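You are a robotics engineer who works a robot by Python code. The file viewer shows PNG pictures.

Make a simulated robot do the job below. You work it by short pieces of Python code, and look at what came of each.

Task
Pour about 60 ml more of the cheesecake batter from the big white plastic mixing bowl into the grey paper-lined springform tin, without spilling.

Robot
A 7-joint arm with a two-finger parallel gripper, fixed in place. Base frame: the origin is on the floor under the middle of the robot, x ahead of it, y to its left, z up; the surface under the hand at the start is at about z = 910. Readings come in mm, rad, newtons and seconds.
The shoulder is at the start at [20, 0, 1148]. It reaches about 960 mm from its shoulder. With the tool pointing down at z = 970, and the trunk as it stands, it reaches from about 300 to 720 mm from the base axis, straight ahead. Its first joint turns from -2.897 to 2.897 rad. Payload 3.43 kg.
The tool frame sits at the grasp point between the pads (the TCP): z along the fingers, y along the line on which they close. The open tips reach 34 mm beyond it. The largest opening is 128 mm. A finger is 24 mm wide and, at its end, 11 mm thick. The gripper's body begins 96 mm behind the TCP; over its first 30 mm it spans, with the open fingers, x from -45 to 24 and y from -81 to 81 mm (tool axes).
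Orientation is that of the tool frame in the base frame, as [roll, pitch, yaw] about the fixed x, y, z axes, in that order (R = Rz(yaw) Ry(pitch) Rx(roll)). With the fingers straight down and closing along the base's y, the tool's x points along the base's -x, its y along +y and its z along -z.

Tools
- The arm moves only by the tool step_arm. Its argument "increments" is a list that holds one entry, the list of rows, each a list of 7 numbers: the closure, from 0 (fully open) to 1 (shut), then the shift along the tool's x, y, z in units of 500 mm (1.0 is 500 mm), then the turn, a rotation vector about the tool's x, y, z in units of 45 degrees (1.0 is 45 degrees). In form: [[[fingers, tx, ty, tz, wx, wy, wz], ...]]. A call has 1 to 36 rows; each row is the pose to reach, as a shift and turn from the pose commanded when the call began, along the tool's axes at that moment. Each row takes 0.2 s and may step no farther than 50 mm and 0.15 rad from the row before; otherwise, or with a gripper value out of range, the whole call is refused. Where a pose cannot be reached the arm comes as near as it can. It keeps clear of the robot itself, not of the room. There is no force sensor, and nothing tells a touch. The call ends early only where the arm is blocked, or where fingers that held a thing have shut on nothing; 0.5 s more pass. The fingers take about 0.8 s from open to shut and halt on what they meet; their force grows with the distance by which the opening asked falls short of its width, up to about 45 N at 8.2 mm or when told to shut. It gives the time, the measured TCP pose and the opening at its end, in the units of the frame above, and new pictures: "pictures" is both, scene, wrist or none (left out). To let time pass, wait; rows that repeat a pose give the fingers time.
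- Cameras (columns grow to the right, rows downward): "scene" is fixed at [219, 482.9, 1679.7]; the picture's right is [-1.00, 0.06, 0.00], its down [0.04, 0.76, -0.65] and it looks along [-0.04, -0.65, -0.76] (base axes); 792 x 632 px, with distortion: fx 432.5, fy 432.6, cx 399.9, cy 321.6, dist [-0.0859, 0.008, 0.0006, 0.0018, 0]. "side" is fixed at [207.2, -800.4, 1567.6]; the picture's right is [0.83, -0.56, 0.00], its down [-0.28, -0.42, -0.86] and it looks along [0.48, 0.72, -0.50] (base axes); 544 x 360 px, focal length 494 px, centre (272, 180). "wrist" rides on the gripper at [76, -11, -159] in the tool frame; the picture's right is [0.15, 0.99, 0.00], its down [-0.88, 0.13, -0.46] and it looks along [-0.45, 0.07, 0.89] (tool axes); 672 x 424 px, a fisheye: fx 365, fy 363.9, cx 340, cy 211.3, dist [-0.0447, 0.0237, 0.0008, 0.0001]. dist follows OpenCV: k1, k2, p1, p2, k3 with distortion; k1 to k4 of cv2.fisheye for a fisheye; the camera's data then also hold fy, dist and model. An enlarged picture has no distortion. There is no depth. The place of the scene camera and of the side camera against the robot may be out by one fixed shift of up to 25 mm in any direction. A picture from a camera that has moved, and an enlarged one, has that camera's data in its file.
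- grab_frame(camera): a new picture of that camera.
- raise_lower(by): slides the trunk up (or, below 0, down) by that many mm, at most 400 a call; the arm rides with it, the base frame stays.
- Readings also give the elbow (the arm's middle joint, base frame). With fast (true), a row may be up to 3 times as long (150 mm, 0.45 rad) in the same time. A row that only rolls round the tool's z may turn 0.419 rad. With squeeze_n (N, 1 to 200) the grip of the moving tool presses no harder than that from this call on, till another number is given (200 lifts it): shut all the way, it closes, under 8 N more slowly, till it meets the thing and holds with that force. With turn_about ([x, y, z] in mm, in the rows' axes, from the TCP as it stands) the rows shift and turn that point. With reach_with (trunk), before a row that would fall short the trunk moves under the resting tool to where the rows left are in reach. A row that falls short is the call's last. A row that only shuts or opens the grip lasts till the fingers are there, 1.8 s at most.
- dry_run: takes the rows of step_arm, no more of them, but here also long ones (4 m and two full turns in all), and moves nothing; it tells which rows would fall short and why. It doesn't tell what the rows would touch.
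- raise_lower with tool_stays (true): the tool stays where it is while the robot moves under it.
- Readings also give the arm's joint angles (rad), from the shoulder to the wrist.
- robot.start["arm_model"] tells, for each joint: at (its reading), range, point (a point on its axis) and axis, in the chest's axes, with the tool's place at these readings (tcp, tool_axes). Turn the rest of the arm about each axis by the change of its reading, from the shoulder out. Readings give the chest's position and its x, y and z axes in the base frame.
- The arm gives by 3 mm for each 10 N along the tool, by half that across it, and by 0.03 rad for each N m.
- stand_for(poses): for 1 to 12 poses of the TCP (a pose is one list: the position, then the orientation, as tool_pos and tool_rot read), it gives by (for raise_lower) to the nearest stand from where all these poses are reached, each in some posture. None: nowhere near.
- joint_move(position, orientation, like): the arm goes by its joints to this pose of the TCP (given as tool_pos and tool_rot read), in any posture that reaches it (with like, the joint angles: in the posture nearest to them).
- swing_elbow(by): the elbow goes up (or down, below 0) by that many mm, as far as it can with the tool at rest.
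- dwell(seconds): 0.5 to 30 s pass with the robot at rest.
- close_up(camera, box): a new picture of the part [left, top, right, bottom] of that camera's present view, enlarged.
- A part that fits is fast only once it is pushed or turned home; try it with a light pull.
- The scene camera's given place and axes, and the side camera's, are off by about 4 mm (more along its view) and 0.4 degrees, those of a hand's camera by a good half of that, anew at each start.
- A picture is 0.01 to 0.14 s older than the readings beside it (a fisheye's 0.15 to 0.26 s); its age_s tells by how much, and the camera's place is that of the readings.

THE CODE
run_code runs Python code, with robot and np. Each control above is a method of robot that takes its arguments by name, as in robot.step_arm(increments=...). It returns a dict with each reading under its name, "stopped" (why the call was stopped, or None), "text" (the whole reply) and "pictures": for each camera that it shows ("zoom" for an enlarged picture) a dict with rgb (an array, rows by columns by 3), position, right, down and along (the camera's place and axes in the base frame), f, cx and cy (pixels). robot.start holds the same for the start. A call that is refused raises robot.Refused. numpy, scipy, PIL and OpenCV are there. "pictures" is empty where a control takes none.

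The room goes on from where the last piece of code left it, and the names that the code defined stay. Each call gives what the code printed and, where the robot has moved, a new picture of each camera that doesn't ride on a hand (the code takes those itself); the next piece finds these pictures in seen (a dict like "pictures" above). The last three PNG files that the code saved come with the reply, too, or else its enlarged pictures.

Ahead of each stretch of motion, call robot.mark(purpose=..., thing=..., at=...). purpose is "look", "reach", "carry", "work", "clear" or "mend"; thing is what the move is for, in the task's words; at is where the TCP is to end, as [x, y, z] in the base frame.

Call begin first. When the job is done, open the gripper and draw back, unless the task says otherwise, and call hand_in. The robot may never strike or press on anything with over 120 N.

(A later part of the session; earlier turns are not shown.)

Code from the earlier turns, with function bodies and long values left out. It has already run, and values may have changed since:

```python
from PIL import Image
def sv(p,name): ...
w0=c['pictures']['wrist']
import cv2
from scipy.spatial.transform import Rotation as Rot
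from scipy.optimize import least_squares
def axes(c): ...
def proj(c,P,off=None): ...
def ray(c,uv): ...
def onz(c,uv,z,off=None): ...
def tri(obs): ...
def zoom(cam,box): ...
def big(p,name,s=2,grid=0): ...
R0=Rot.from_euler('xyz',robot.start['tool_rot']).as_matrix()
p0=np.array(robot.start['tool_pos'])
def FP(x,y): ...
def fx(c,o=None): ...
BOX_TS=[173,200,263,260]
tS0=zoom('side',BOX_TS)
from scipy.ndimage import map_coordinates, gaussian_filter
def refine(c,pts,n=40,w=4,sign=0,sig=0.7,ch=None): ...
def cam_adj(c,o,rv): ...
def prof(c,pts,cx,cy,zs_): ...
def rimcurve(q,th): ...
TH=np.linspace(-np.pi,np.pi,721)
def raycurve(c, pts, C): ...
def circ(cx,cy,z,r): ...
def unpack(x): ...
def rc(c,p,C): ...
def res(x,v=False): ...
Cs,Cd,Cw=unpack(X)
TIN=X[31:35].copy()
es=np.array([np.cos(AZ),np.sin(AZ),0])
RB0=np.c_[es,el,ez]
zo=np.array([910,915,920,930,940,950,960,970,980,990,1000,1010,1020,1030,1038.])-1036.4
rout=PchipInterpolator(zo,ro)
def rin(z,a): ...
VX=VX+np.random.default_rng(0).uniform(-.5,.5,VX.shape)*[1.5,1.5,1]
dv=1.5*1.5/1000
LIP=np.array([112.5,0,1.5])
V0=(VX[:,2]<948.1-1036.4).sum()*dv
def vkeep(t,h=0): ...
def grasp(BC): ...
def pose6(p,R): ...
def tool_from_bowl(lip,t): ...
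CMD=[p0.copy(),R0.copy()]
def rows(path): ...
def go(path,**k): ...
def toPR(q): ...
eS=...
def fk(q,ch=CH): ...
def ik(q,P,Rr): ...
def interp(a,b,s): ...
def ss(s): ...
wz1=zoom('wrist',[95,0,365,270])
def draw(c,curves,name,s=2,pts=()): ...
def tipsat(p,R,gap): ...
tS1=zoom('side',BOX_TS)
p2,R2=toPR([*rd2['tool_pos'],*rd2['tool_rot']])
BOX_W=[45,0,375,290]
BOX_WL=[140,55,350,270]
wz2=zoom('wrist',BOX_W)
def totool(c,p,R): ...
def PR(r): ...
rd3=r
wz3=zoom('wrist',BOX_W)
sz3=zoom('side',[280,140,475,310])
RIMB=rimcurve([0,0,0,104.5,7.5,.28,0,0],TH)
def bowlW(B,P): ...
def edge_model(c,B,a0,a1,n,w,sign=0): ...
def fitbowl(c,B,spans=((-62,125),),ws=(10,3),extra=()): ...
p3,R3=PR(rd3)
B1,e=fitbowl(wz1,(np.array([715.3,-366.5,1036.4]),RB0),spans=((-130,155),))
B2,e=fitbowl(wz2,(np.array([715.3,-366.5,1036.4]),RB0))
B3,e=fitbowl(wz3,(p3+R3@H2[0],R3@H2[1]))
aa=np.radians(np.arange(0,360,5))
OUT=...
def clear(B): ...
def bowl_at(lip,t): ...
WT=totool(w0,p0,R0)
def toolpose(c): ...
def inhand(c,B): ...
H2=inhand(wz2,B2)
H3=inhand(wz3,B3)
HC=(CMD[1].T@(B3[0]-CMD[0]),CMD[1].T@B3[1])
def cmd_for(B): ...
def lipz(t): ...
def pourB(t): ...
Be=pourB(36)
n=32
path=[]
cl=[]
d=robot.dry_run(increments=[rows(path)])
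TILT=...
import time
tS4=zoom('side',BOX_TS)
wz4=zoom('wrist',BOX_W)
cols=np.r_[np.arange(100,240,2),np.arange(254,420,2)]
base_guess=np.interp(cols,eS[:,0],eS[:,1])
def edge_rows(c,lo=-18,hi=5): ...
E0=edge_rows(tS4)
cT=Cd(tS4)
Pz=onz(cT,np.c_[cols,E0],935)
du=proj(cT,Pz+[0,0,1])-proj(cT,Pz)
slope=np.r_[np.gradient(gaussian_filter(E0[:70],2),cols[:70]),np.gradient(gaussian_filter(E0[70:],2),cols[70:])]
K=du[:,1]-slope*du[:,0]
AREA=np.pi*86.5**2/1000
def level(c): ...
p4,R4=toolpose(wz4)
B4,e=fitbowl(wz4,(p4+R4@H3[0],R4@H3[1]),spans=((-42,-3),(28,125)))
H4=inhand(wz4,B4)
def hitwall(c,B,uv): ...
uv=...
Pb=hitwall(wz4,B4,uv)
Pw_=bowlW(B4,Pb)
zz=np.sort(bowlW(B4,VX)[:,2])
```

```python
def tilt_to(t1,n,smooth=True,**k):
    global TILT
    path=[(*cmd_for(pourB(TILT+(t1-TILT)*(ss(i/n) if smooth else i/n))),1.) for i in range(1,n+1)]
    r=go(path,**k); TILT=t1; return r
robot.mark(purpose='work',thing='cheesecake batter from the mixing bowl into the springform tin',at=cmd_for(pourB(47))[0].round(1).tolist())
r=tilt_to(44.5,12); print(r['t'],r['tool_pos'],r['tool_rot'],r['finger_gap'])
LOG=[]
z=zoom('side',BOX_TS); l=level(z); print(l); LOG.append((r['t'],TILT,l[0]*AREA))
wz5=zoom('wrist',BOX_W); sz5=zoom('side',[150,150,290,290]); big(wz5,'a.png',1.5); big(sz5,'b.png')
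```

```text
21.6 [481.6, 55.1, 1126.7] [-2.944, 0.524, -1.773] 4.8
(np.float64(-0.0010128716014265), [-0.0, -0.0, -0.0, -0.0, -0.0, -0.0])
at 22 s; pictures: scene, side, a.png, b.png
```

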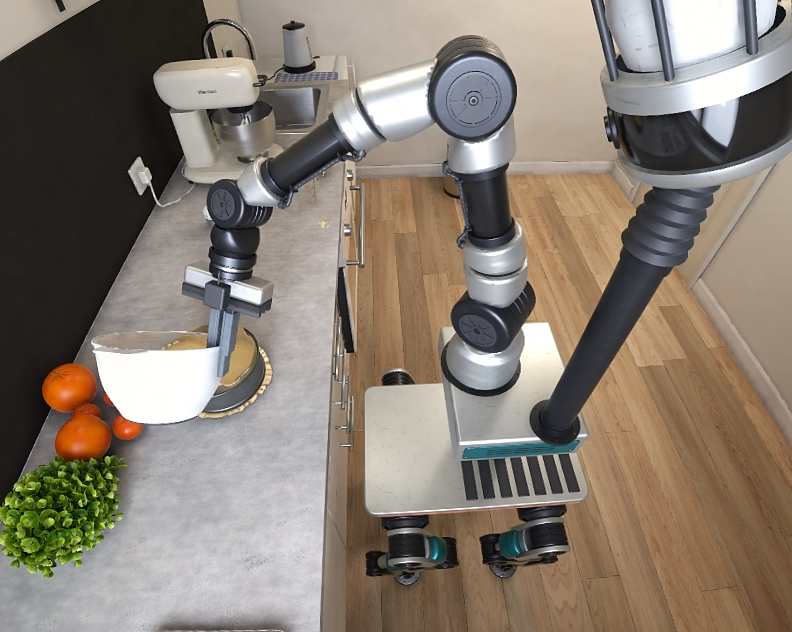

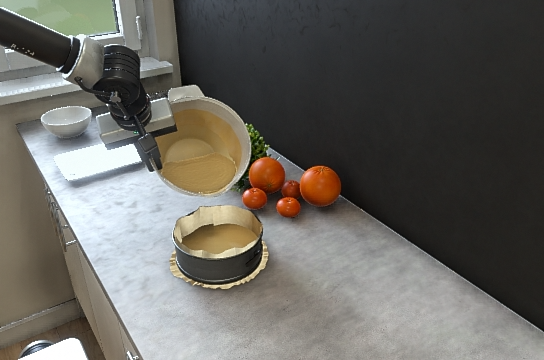

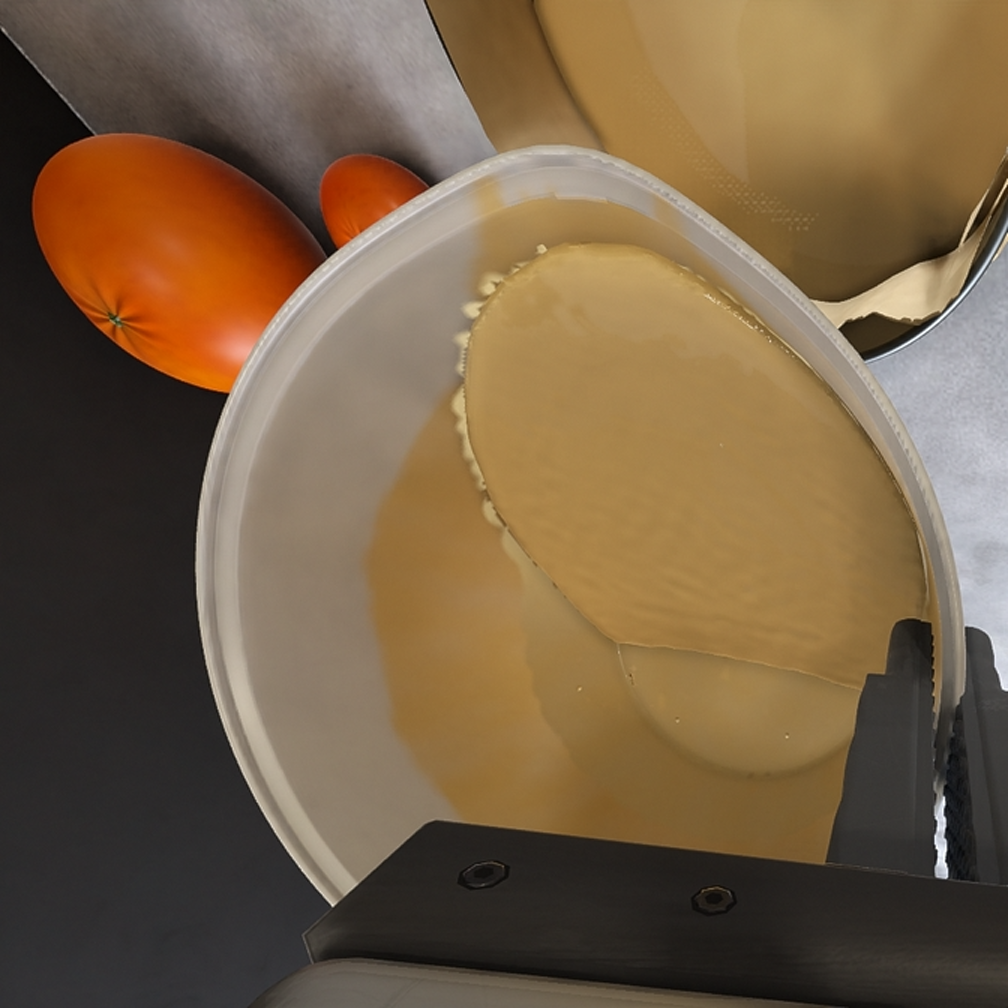

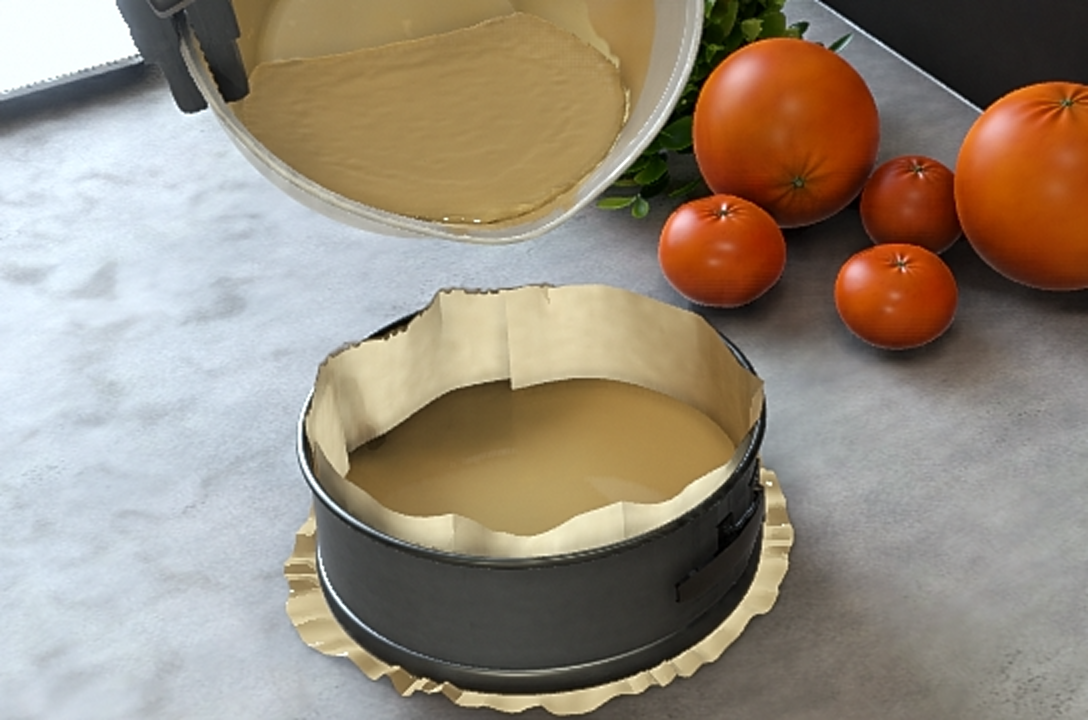

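```python
z=zoom('side',BOX_TS); print(level(z))
wz5=zoom('wrist',BOX_W); big(wz5,'a.png',1.5); z5=zoom('side',[160,150,250,210]); big(z5,'b.png')
```

```text
(np.float64(-0.0008423673675036397), [-0.0, -0.0, -0.0, 0.0, -0.0, -0.0])
at 25 s; pictures: a.png, b.png
```

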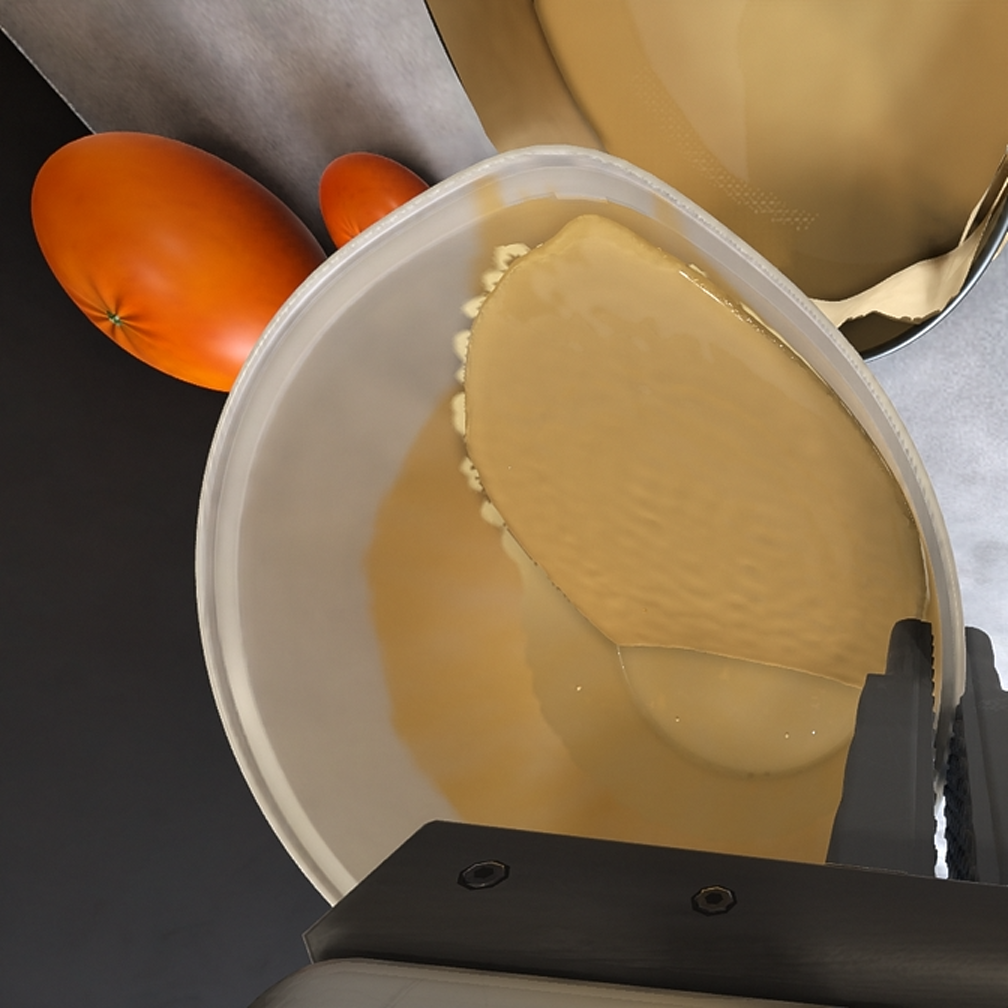

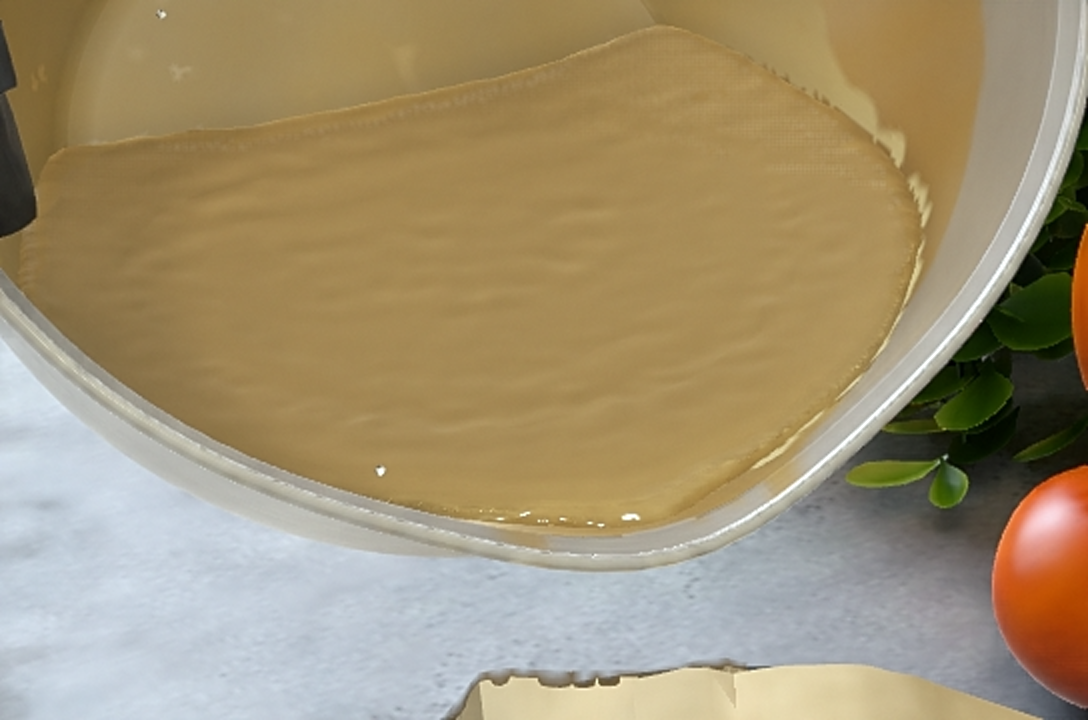

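```python
import re
def meas():
    a=robot.close_up(camera='side',box=BOX_TS); z=a['pictures']['zoom']; l=level(z); return l[0]*AREA,l[1],z,a
r=tilt_to(47,5); print(r['t'],r['tool_pos'],r['tool_rot'])
for i in range(4):
    v,parts,z,a=meas(); print(round(v,1),parts,a.get('t'))
    if v>40:
        tilt_to(38,4); print('back'); break
    time.sleep(.2)
wz6=zoom('wrist',BOX_W); sz6=zoom('side',[150,150,290,290]); big(wz6,'a.png',1.5); big(sz6,'b.png')
```

```text
28.4 [480.4, 52.0, 1126.1] [-2.94, 0.568, -1.772]
-0.0 [-0.0, -0.0, -0.0, 0.0, -0.0, -0.0] None
-0.0 [0.0, -0.0, -0.0, -0.0, -0.0, 0.0] None
-0.0 [-0.0, -0.0, -0.0, 0.0, -0.0, -0.0] None
-0.0 [0.0, -0.0, -0.0, -0.0, -0.0, -0.0] None
at 30 s; pictures: scene, side, a.png, b.png
```

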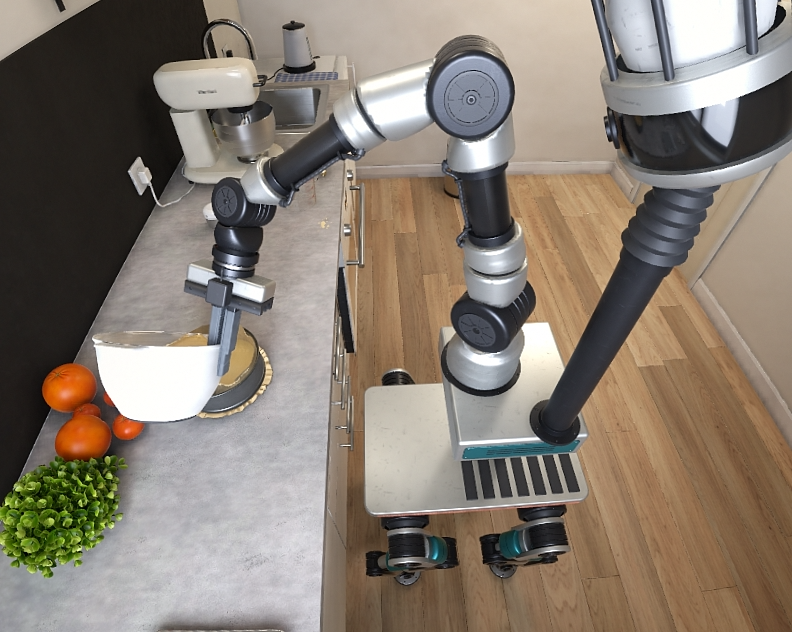

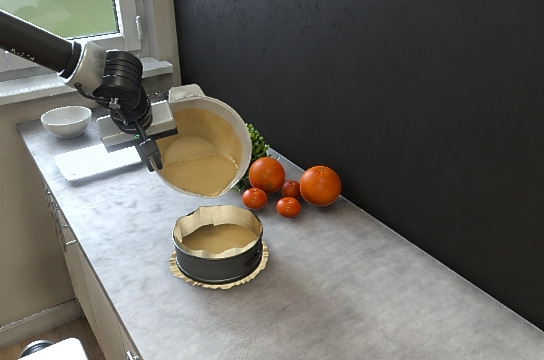

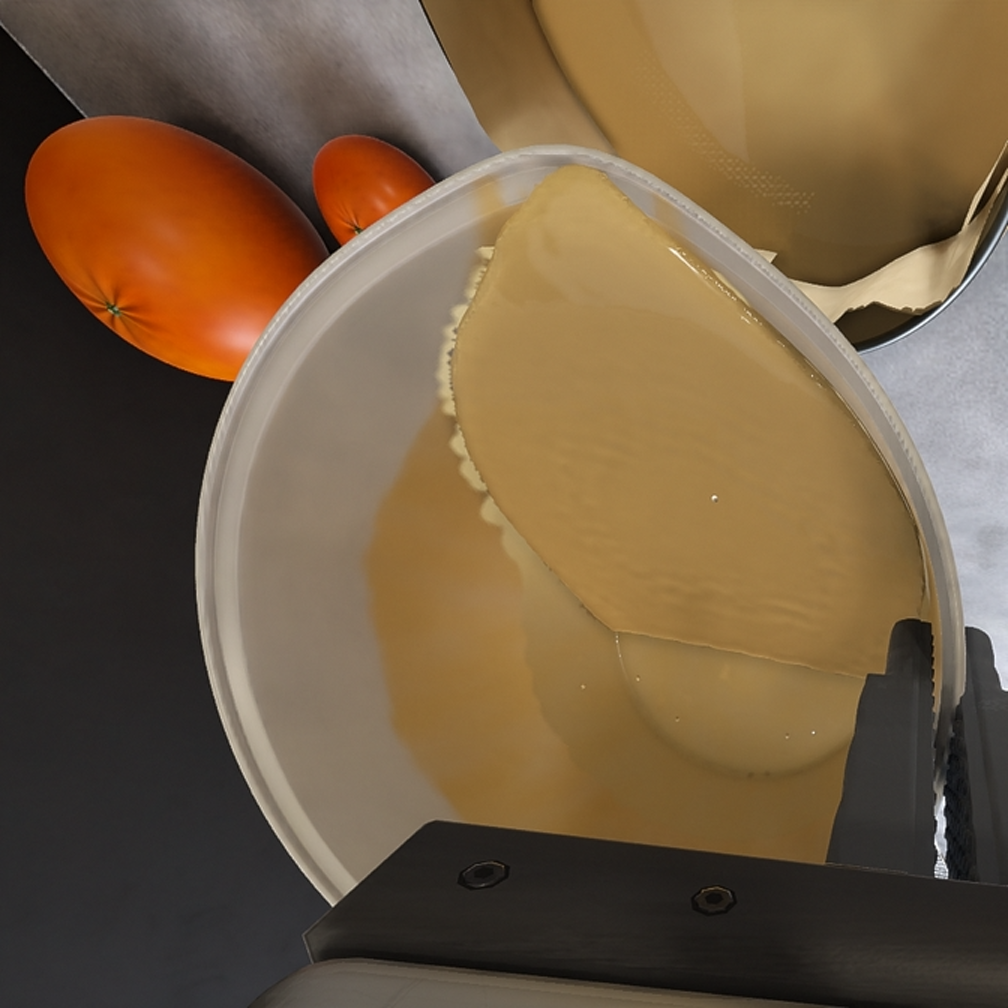

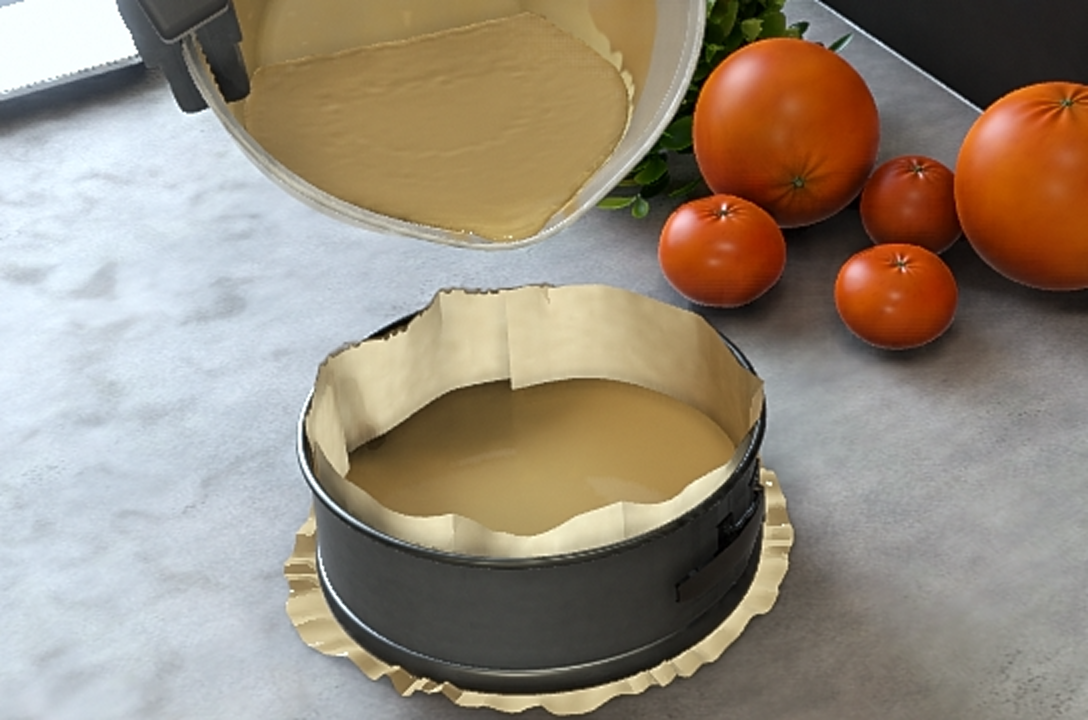

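```python
v,parts,z,a=meas(); print('before',round(v,1),parts); wz6=zoom('wrist',BOX_W)
r=tilt_to(48.5,4); print(r['t'],r['tool_pos'],r['tool_rot'])
for i in range(5):
    v,parts,z,a=meas(); print(round(v,1),parts)
    if v>40:
        tilt_to(38,4); print('back'); break
    time.sleep(.2)
wz7=zoom('wrist',BOX_W); sz7=zoom('side',[150,150,290,290]); big(wz6,'a.png',1); big(wz7,'b.png',1.5); big(sz7,'c.png')
```

```text
before -0.0 [0.0, -0.0, -0.0, 0.0, -0.01, -0.0]
33.6 [481.2, 49.1, 1127.8] [-2.929, 0.597, -1.764]
120.4 [4.52, 1.95, 4.27, 3.57, 7.19, 7.34]
back
at 35 s; pictures: scene, side, a.png, b.png, c.png
```

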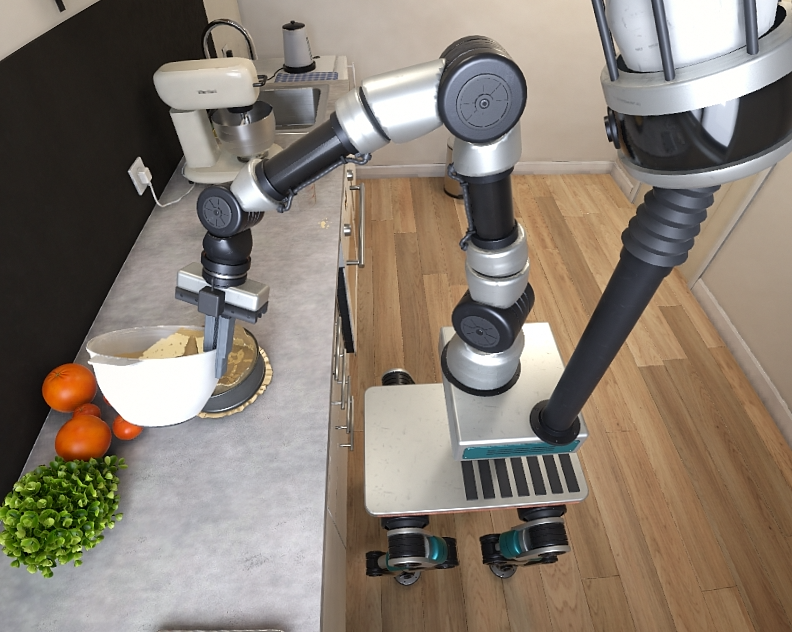

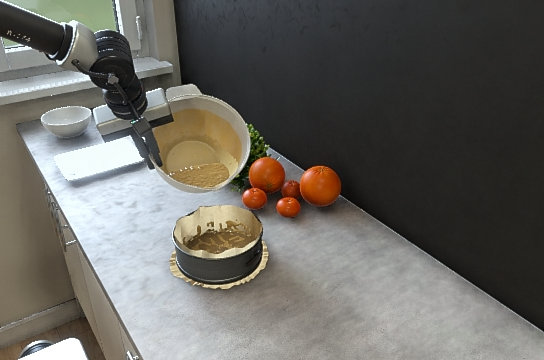

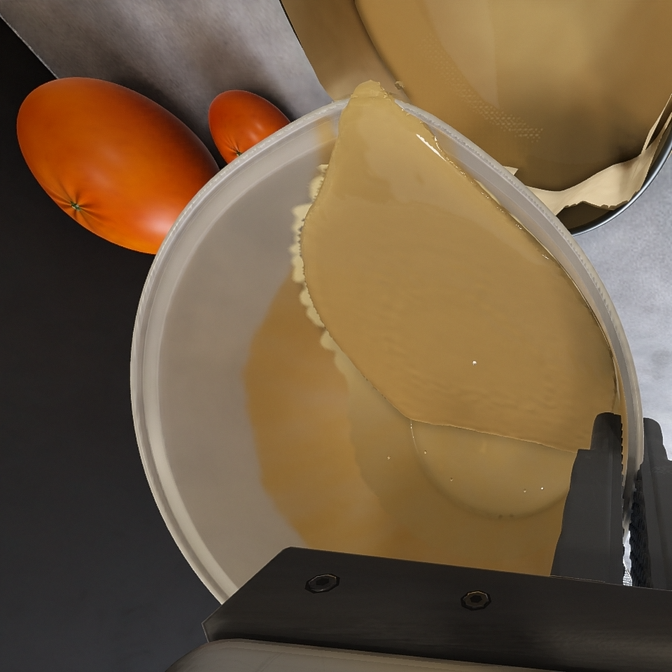

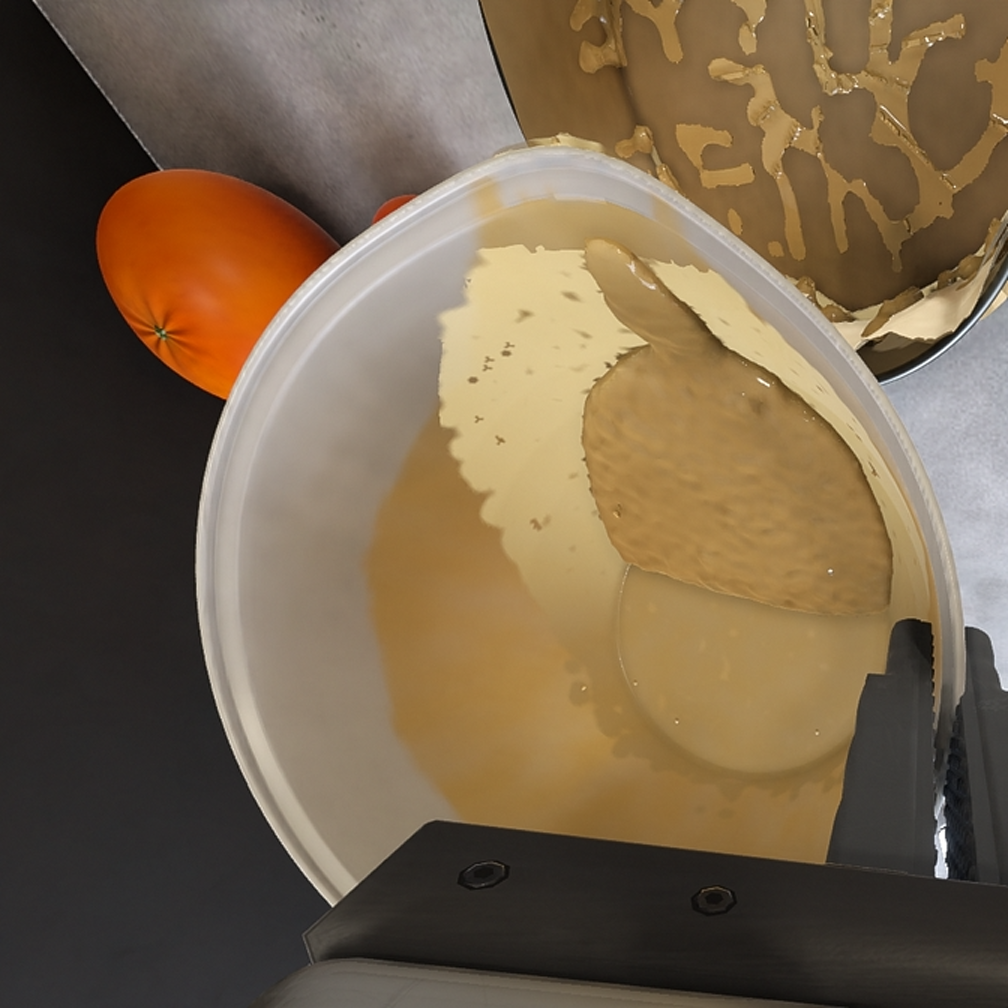

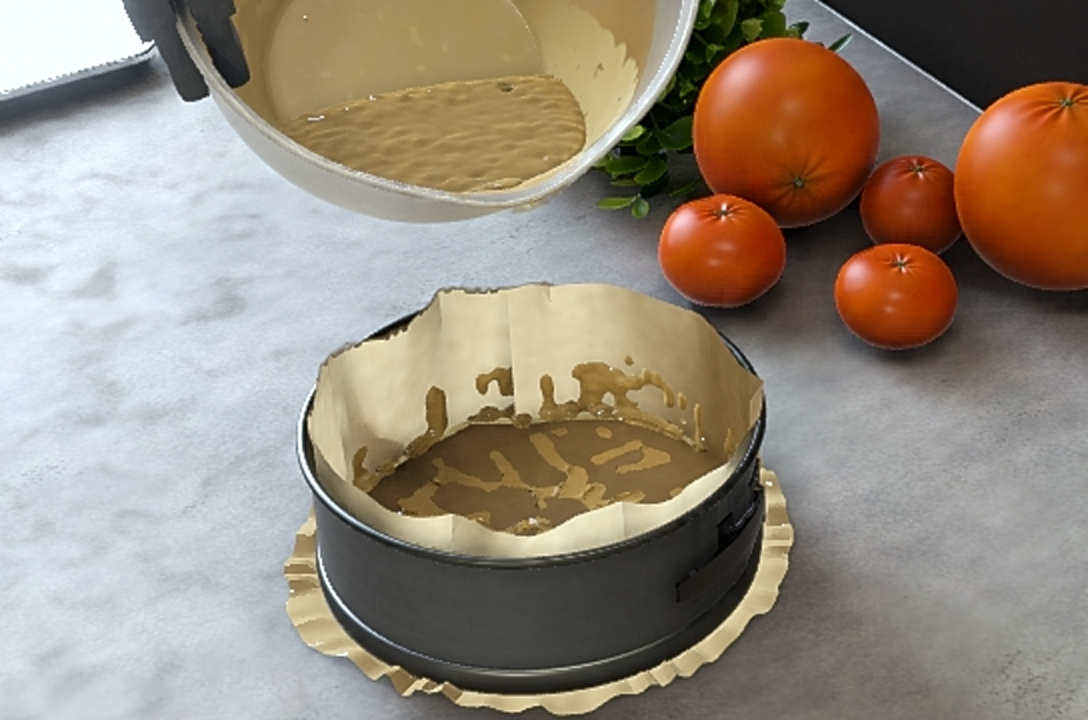

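```python
zjump=z; big(zjump,'a.png')
z8=zoom('side',BOX_TS); wz8=zoom('wrist',BOX_W); big(z8,'b.png'); big(wz8,'c.png',1.5); print(level(z8))
```

```text
(np.float64(4.377292668420911), [4.34, 1.75, 4.46, 1.65, 7.28, 4.81])
at 38 s; pictures: a.png, b.png, c.png
```

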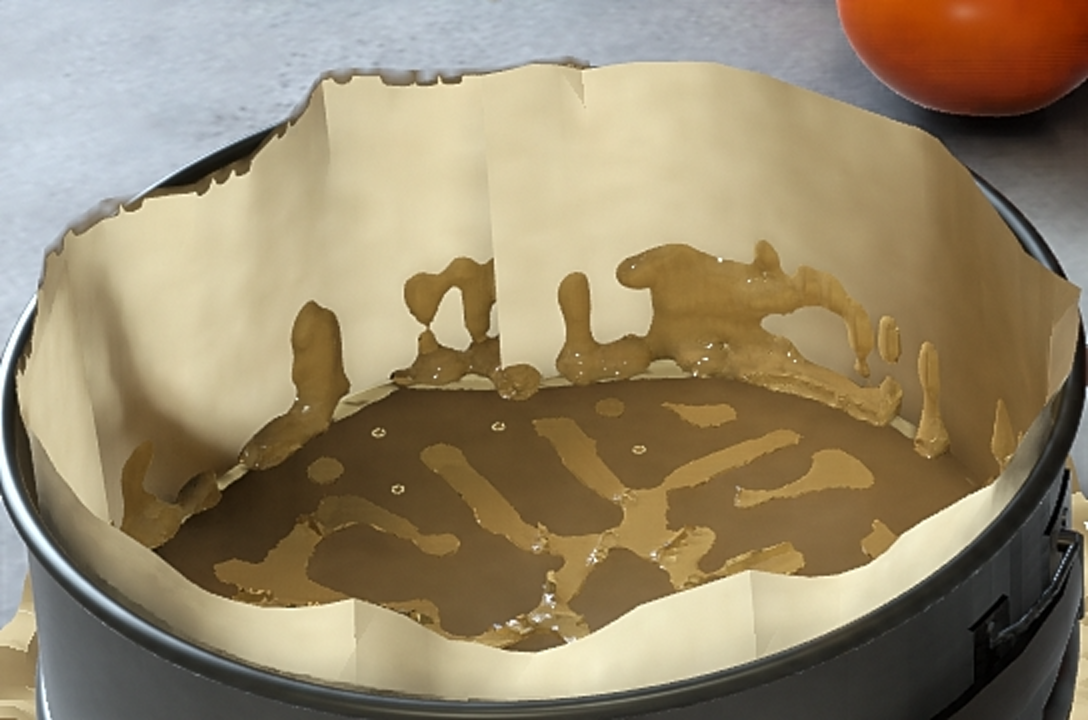

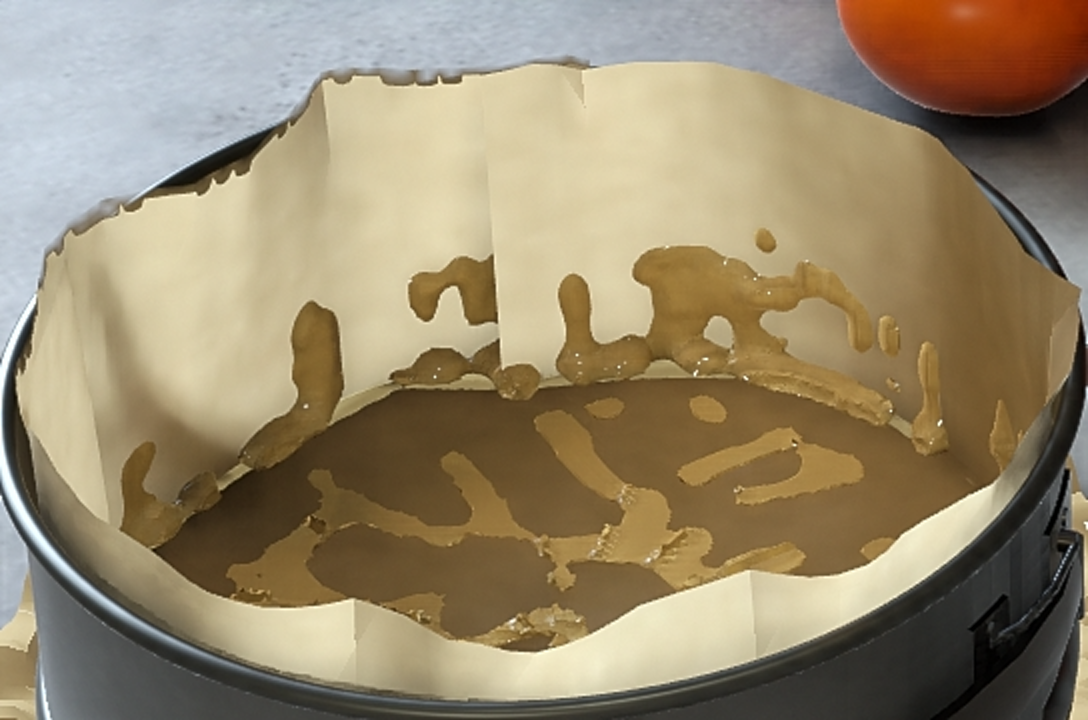

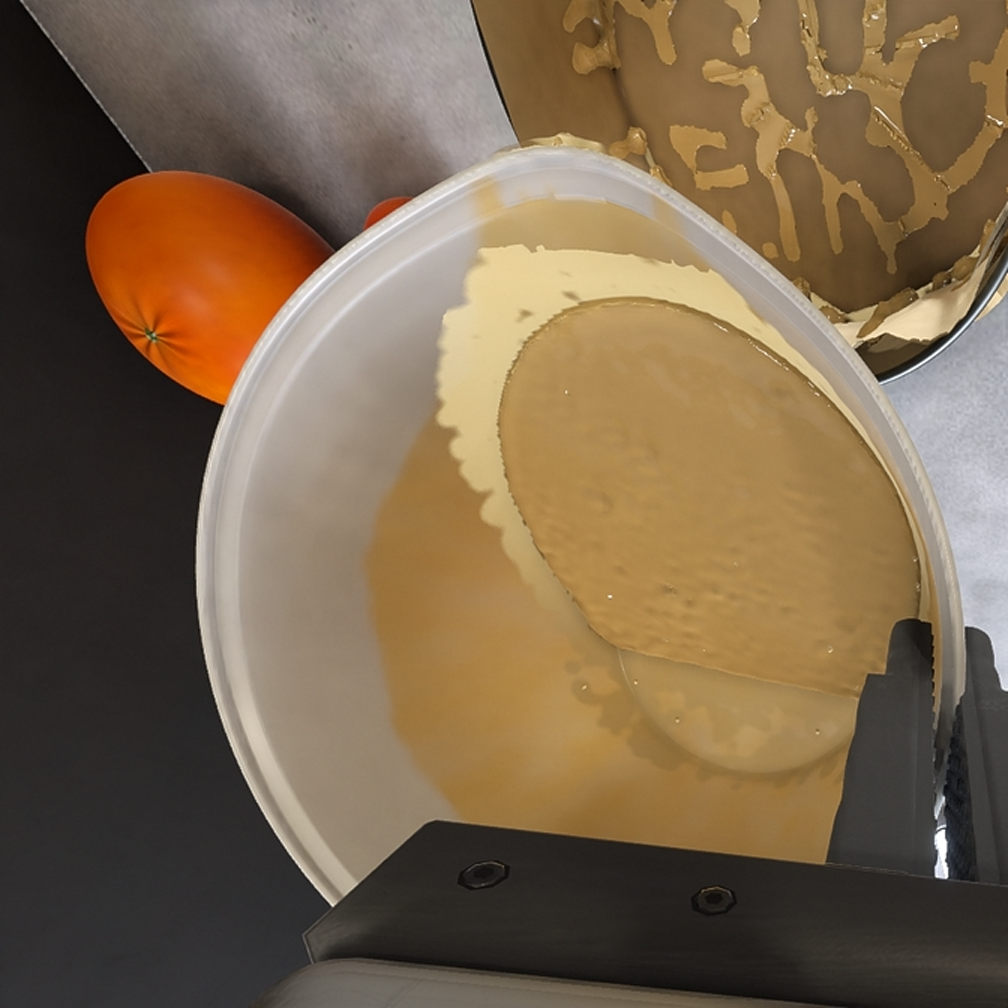

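```python
time.sleep(2); z9=zoom('side',[140,170,300,310]); time.sleep(2); wz9=zoom('wrist',BOX_W); c9=zoom('scene',[100,270,340,480])
big(z9,'a.png'); big(wz9,'b.png',1.5); big(c9,'c.png',1.3)
```

```text
at 42 s; pictures: a.png, b.png, c.png
```

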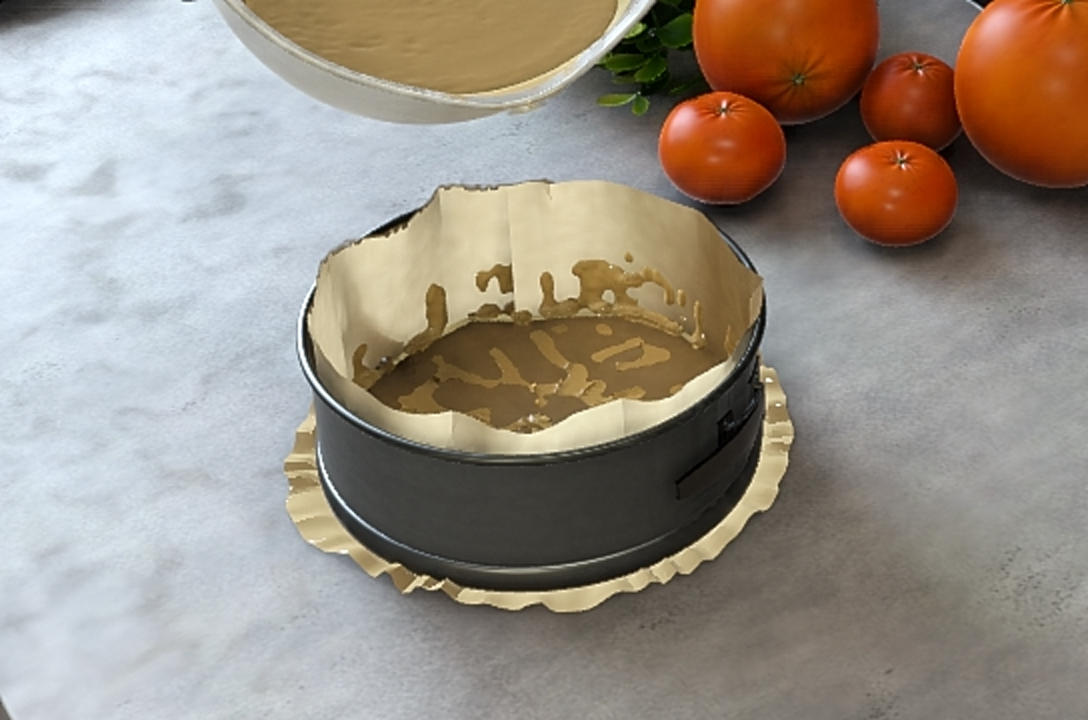

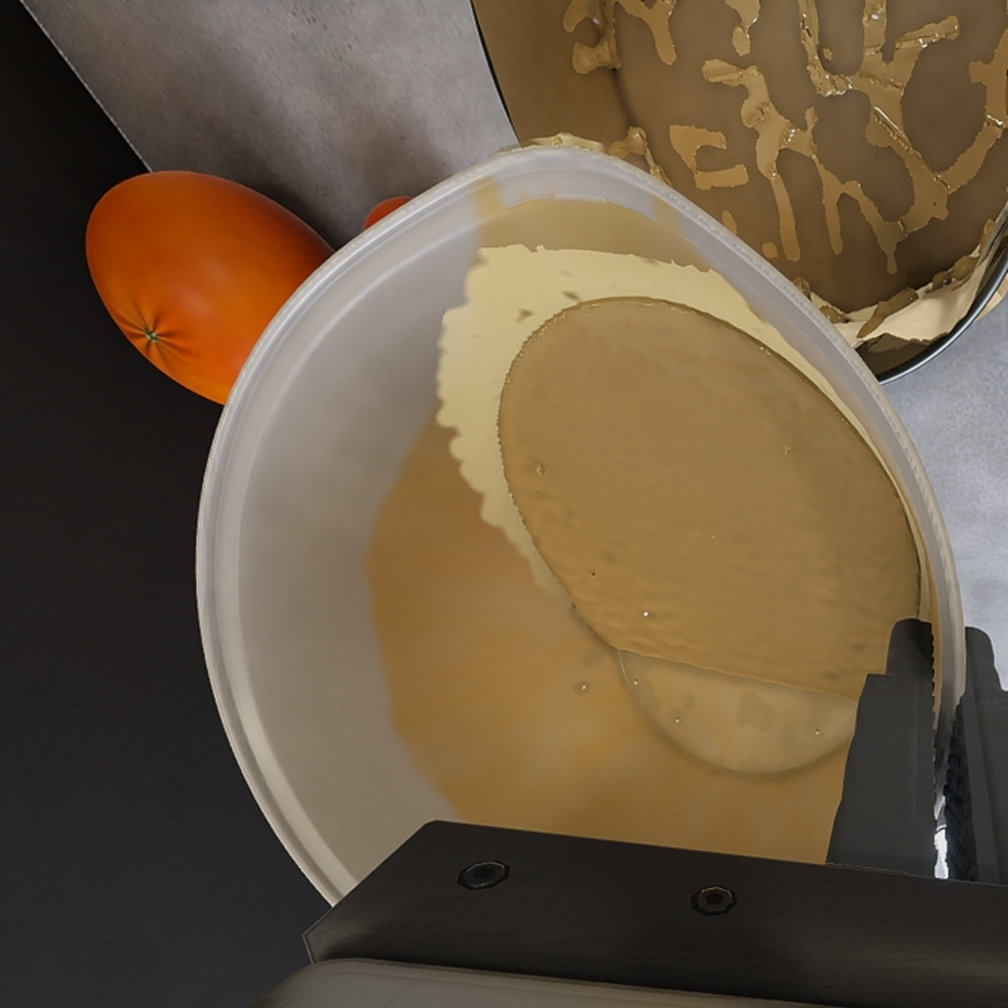

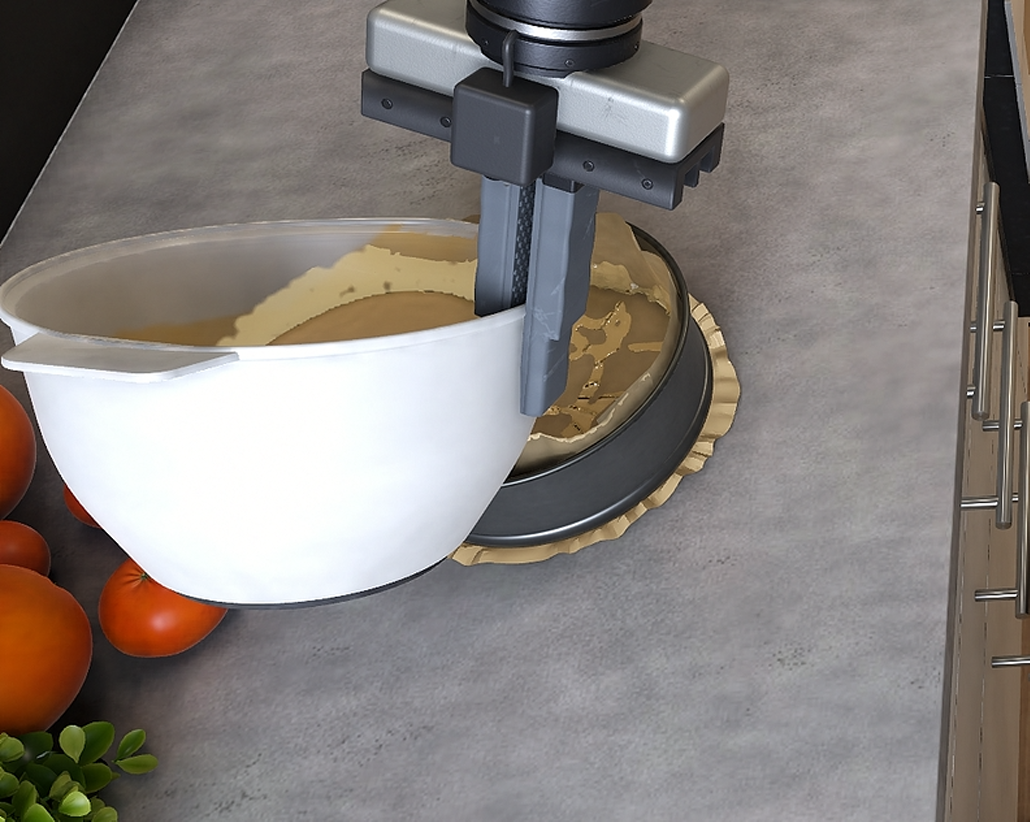

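```python
wz10=zoom('wrist',BOX_W); z10=zoom('side',[155,130,255,197])
def bpose(c,H=None):
    p,R=toolpose(c); H=H4 if H is None else H; return (p+R@H[0],R@H[1])
SP=((-42,-18),(28,125))
for nm,c in (('4',wz4),('5',wz5),('6',wz6),('8',wz8),('9',wz9),('10',wz10)):
    B=bpose(c); B_,e=fitbowl(c,B,spans=SP,ws=(3,)); H=inhand(c,B_)
    print(nm,np.degrees(Rot.from_matrix(RB0.T@B[1]).as_rotvec()),H[0],np.degrees(Rot.from_matrix(H4[1].T@H[1]).as_rotvec()),round(e,3))
def crop(c,box=(270,120,650,540),s=2.6):
    im=c['rgb'][box[1]:box[3],box[0]:box[2]]; return cv2.resize(im,None,fx=s,fy=s,interpolation=cv2.INTER_CUBIC)
Image.fromarray(crop(wz4)).save('a.png');Image.fromarray(crop(wz10)).save('b.png'); big(z10,'c.png')
```

```text
4 [ 0.19 36.5  -0.55] [ -2.93 -98.37   9.72] [-0.02  0.08  0.02] 0.022
5 [ 0.24 45.2  -0.57] [ -2.75 -98.38   9.76] [ 0.03  0.09 -0.16] 0.019
6 [ 0.5  47.62 -0.39] [  -1.68 -100.23   11.74] [-0.16  0.85 -0.36] 0.017
8 [ 0.79 38.7  -0.49] [ -2.96 -98.4    9.77] [ 0.02  0.06 -0.08] 0.029
9 [ 0.79 38.7  -0.49] [ -2.76 -98.64  10.08] [0.02 0.18 0.01] 0.03
10 [ 0.79 38.7  -0.49] [ -2.84 -98.52   9.93] [ 0.02  0.11 -0.05] 0.031
at 44 s; pictures: a.png, b.png, c.png
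```

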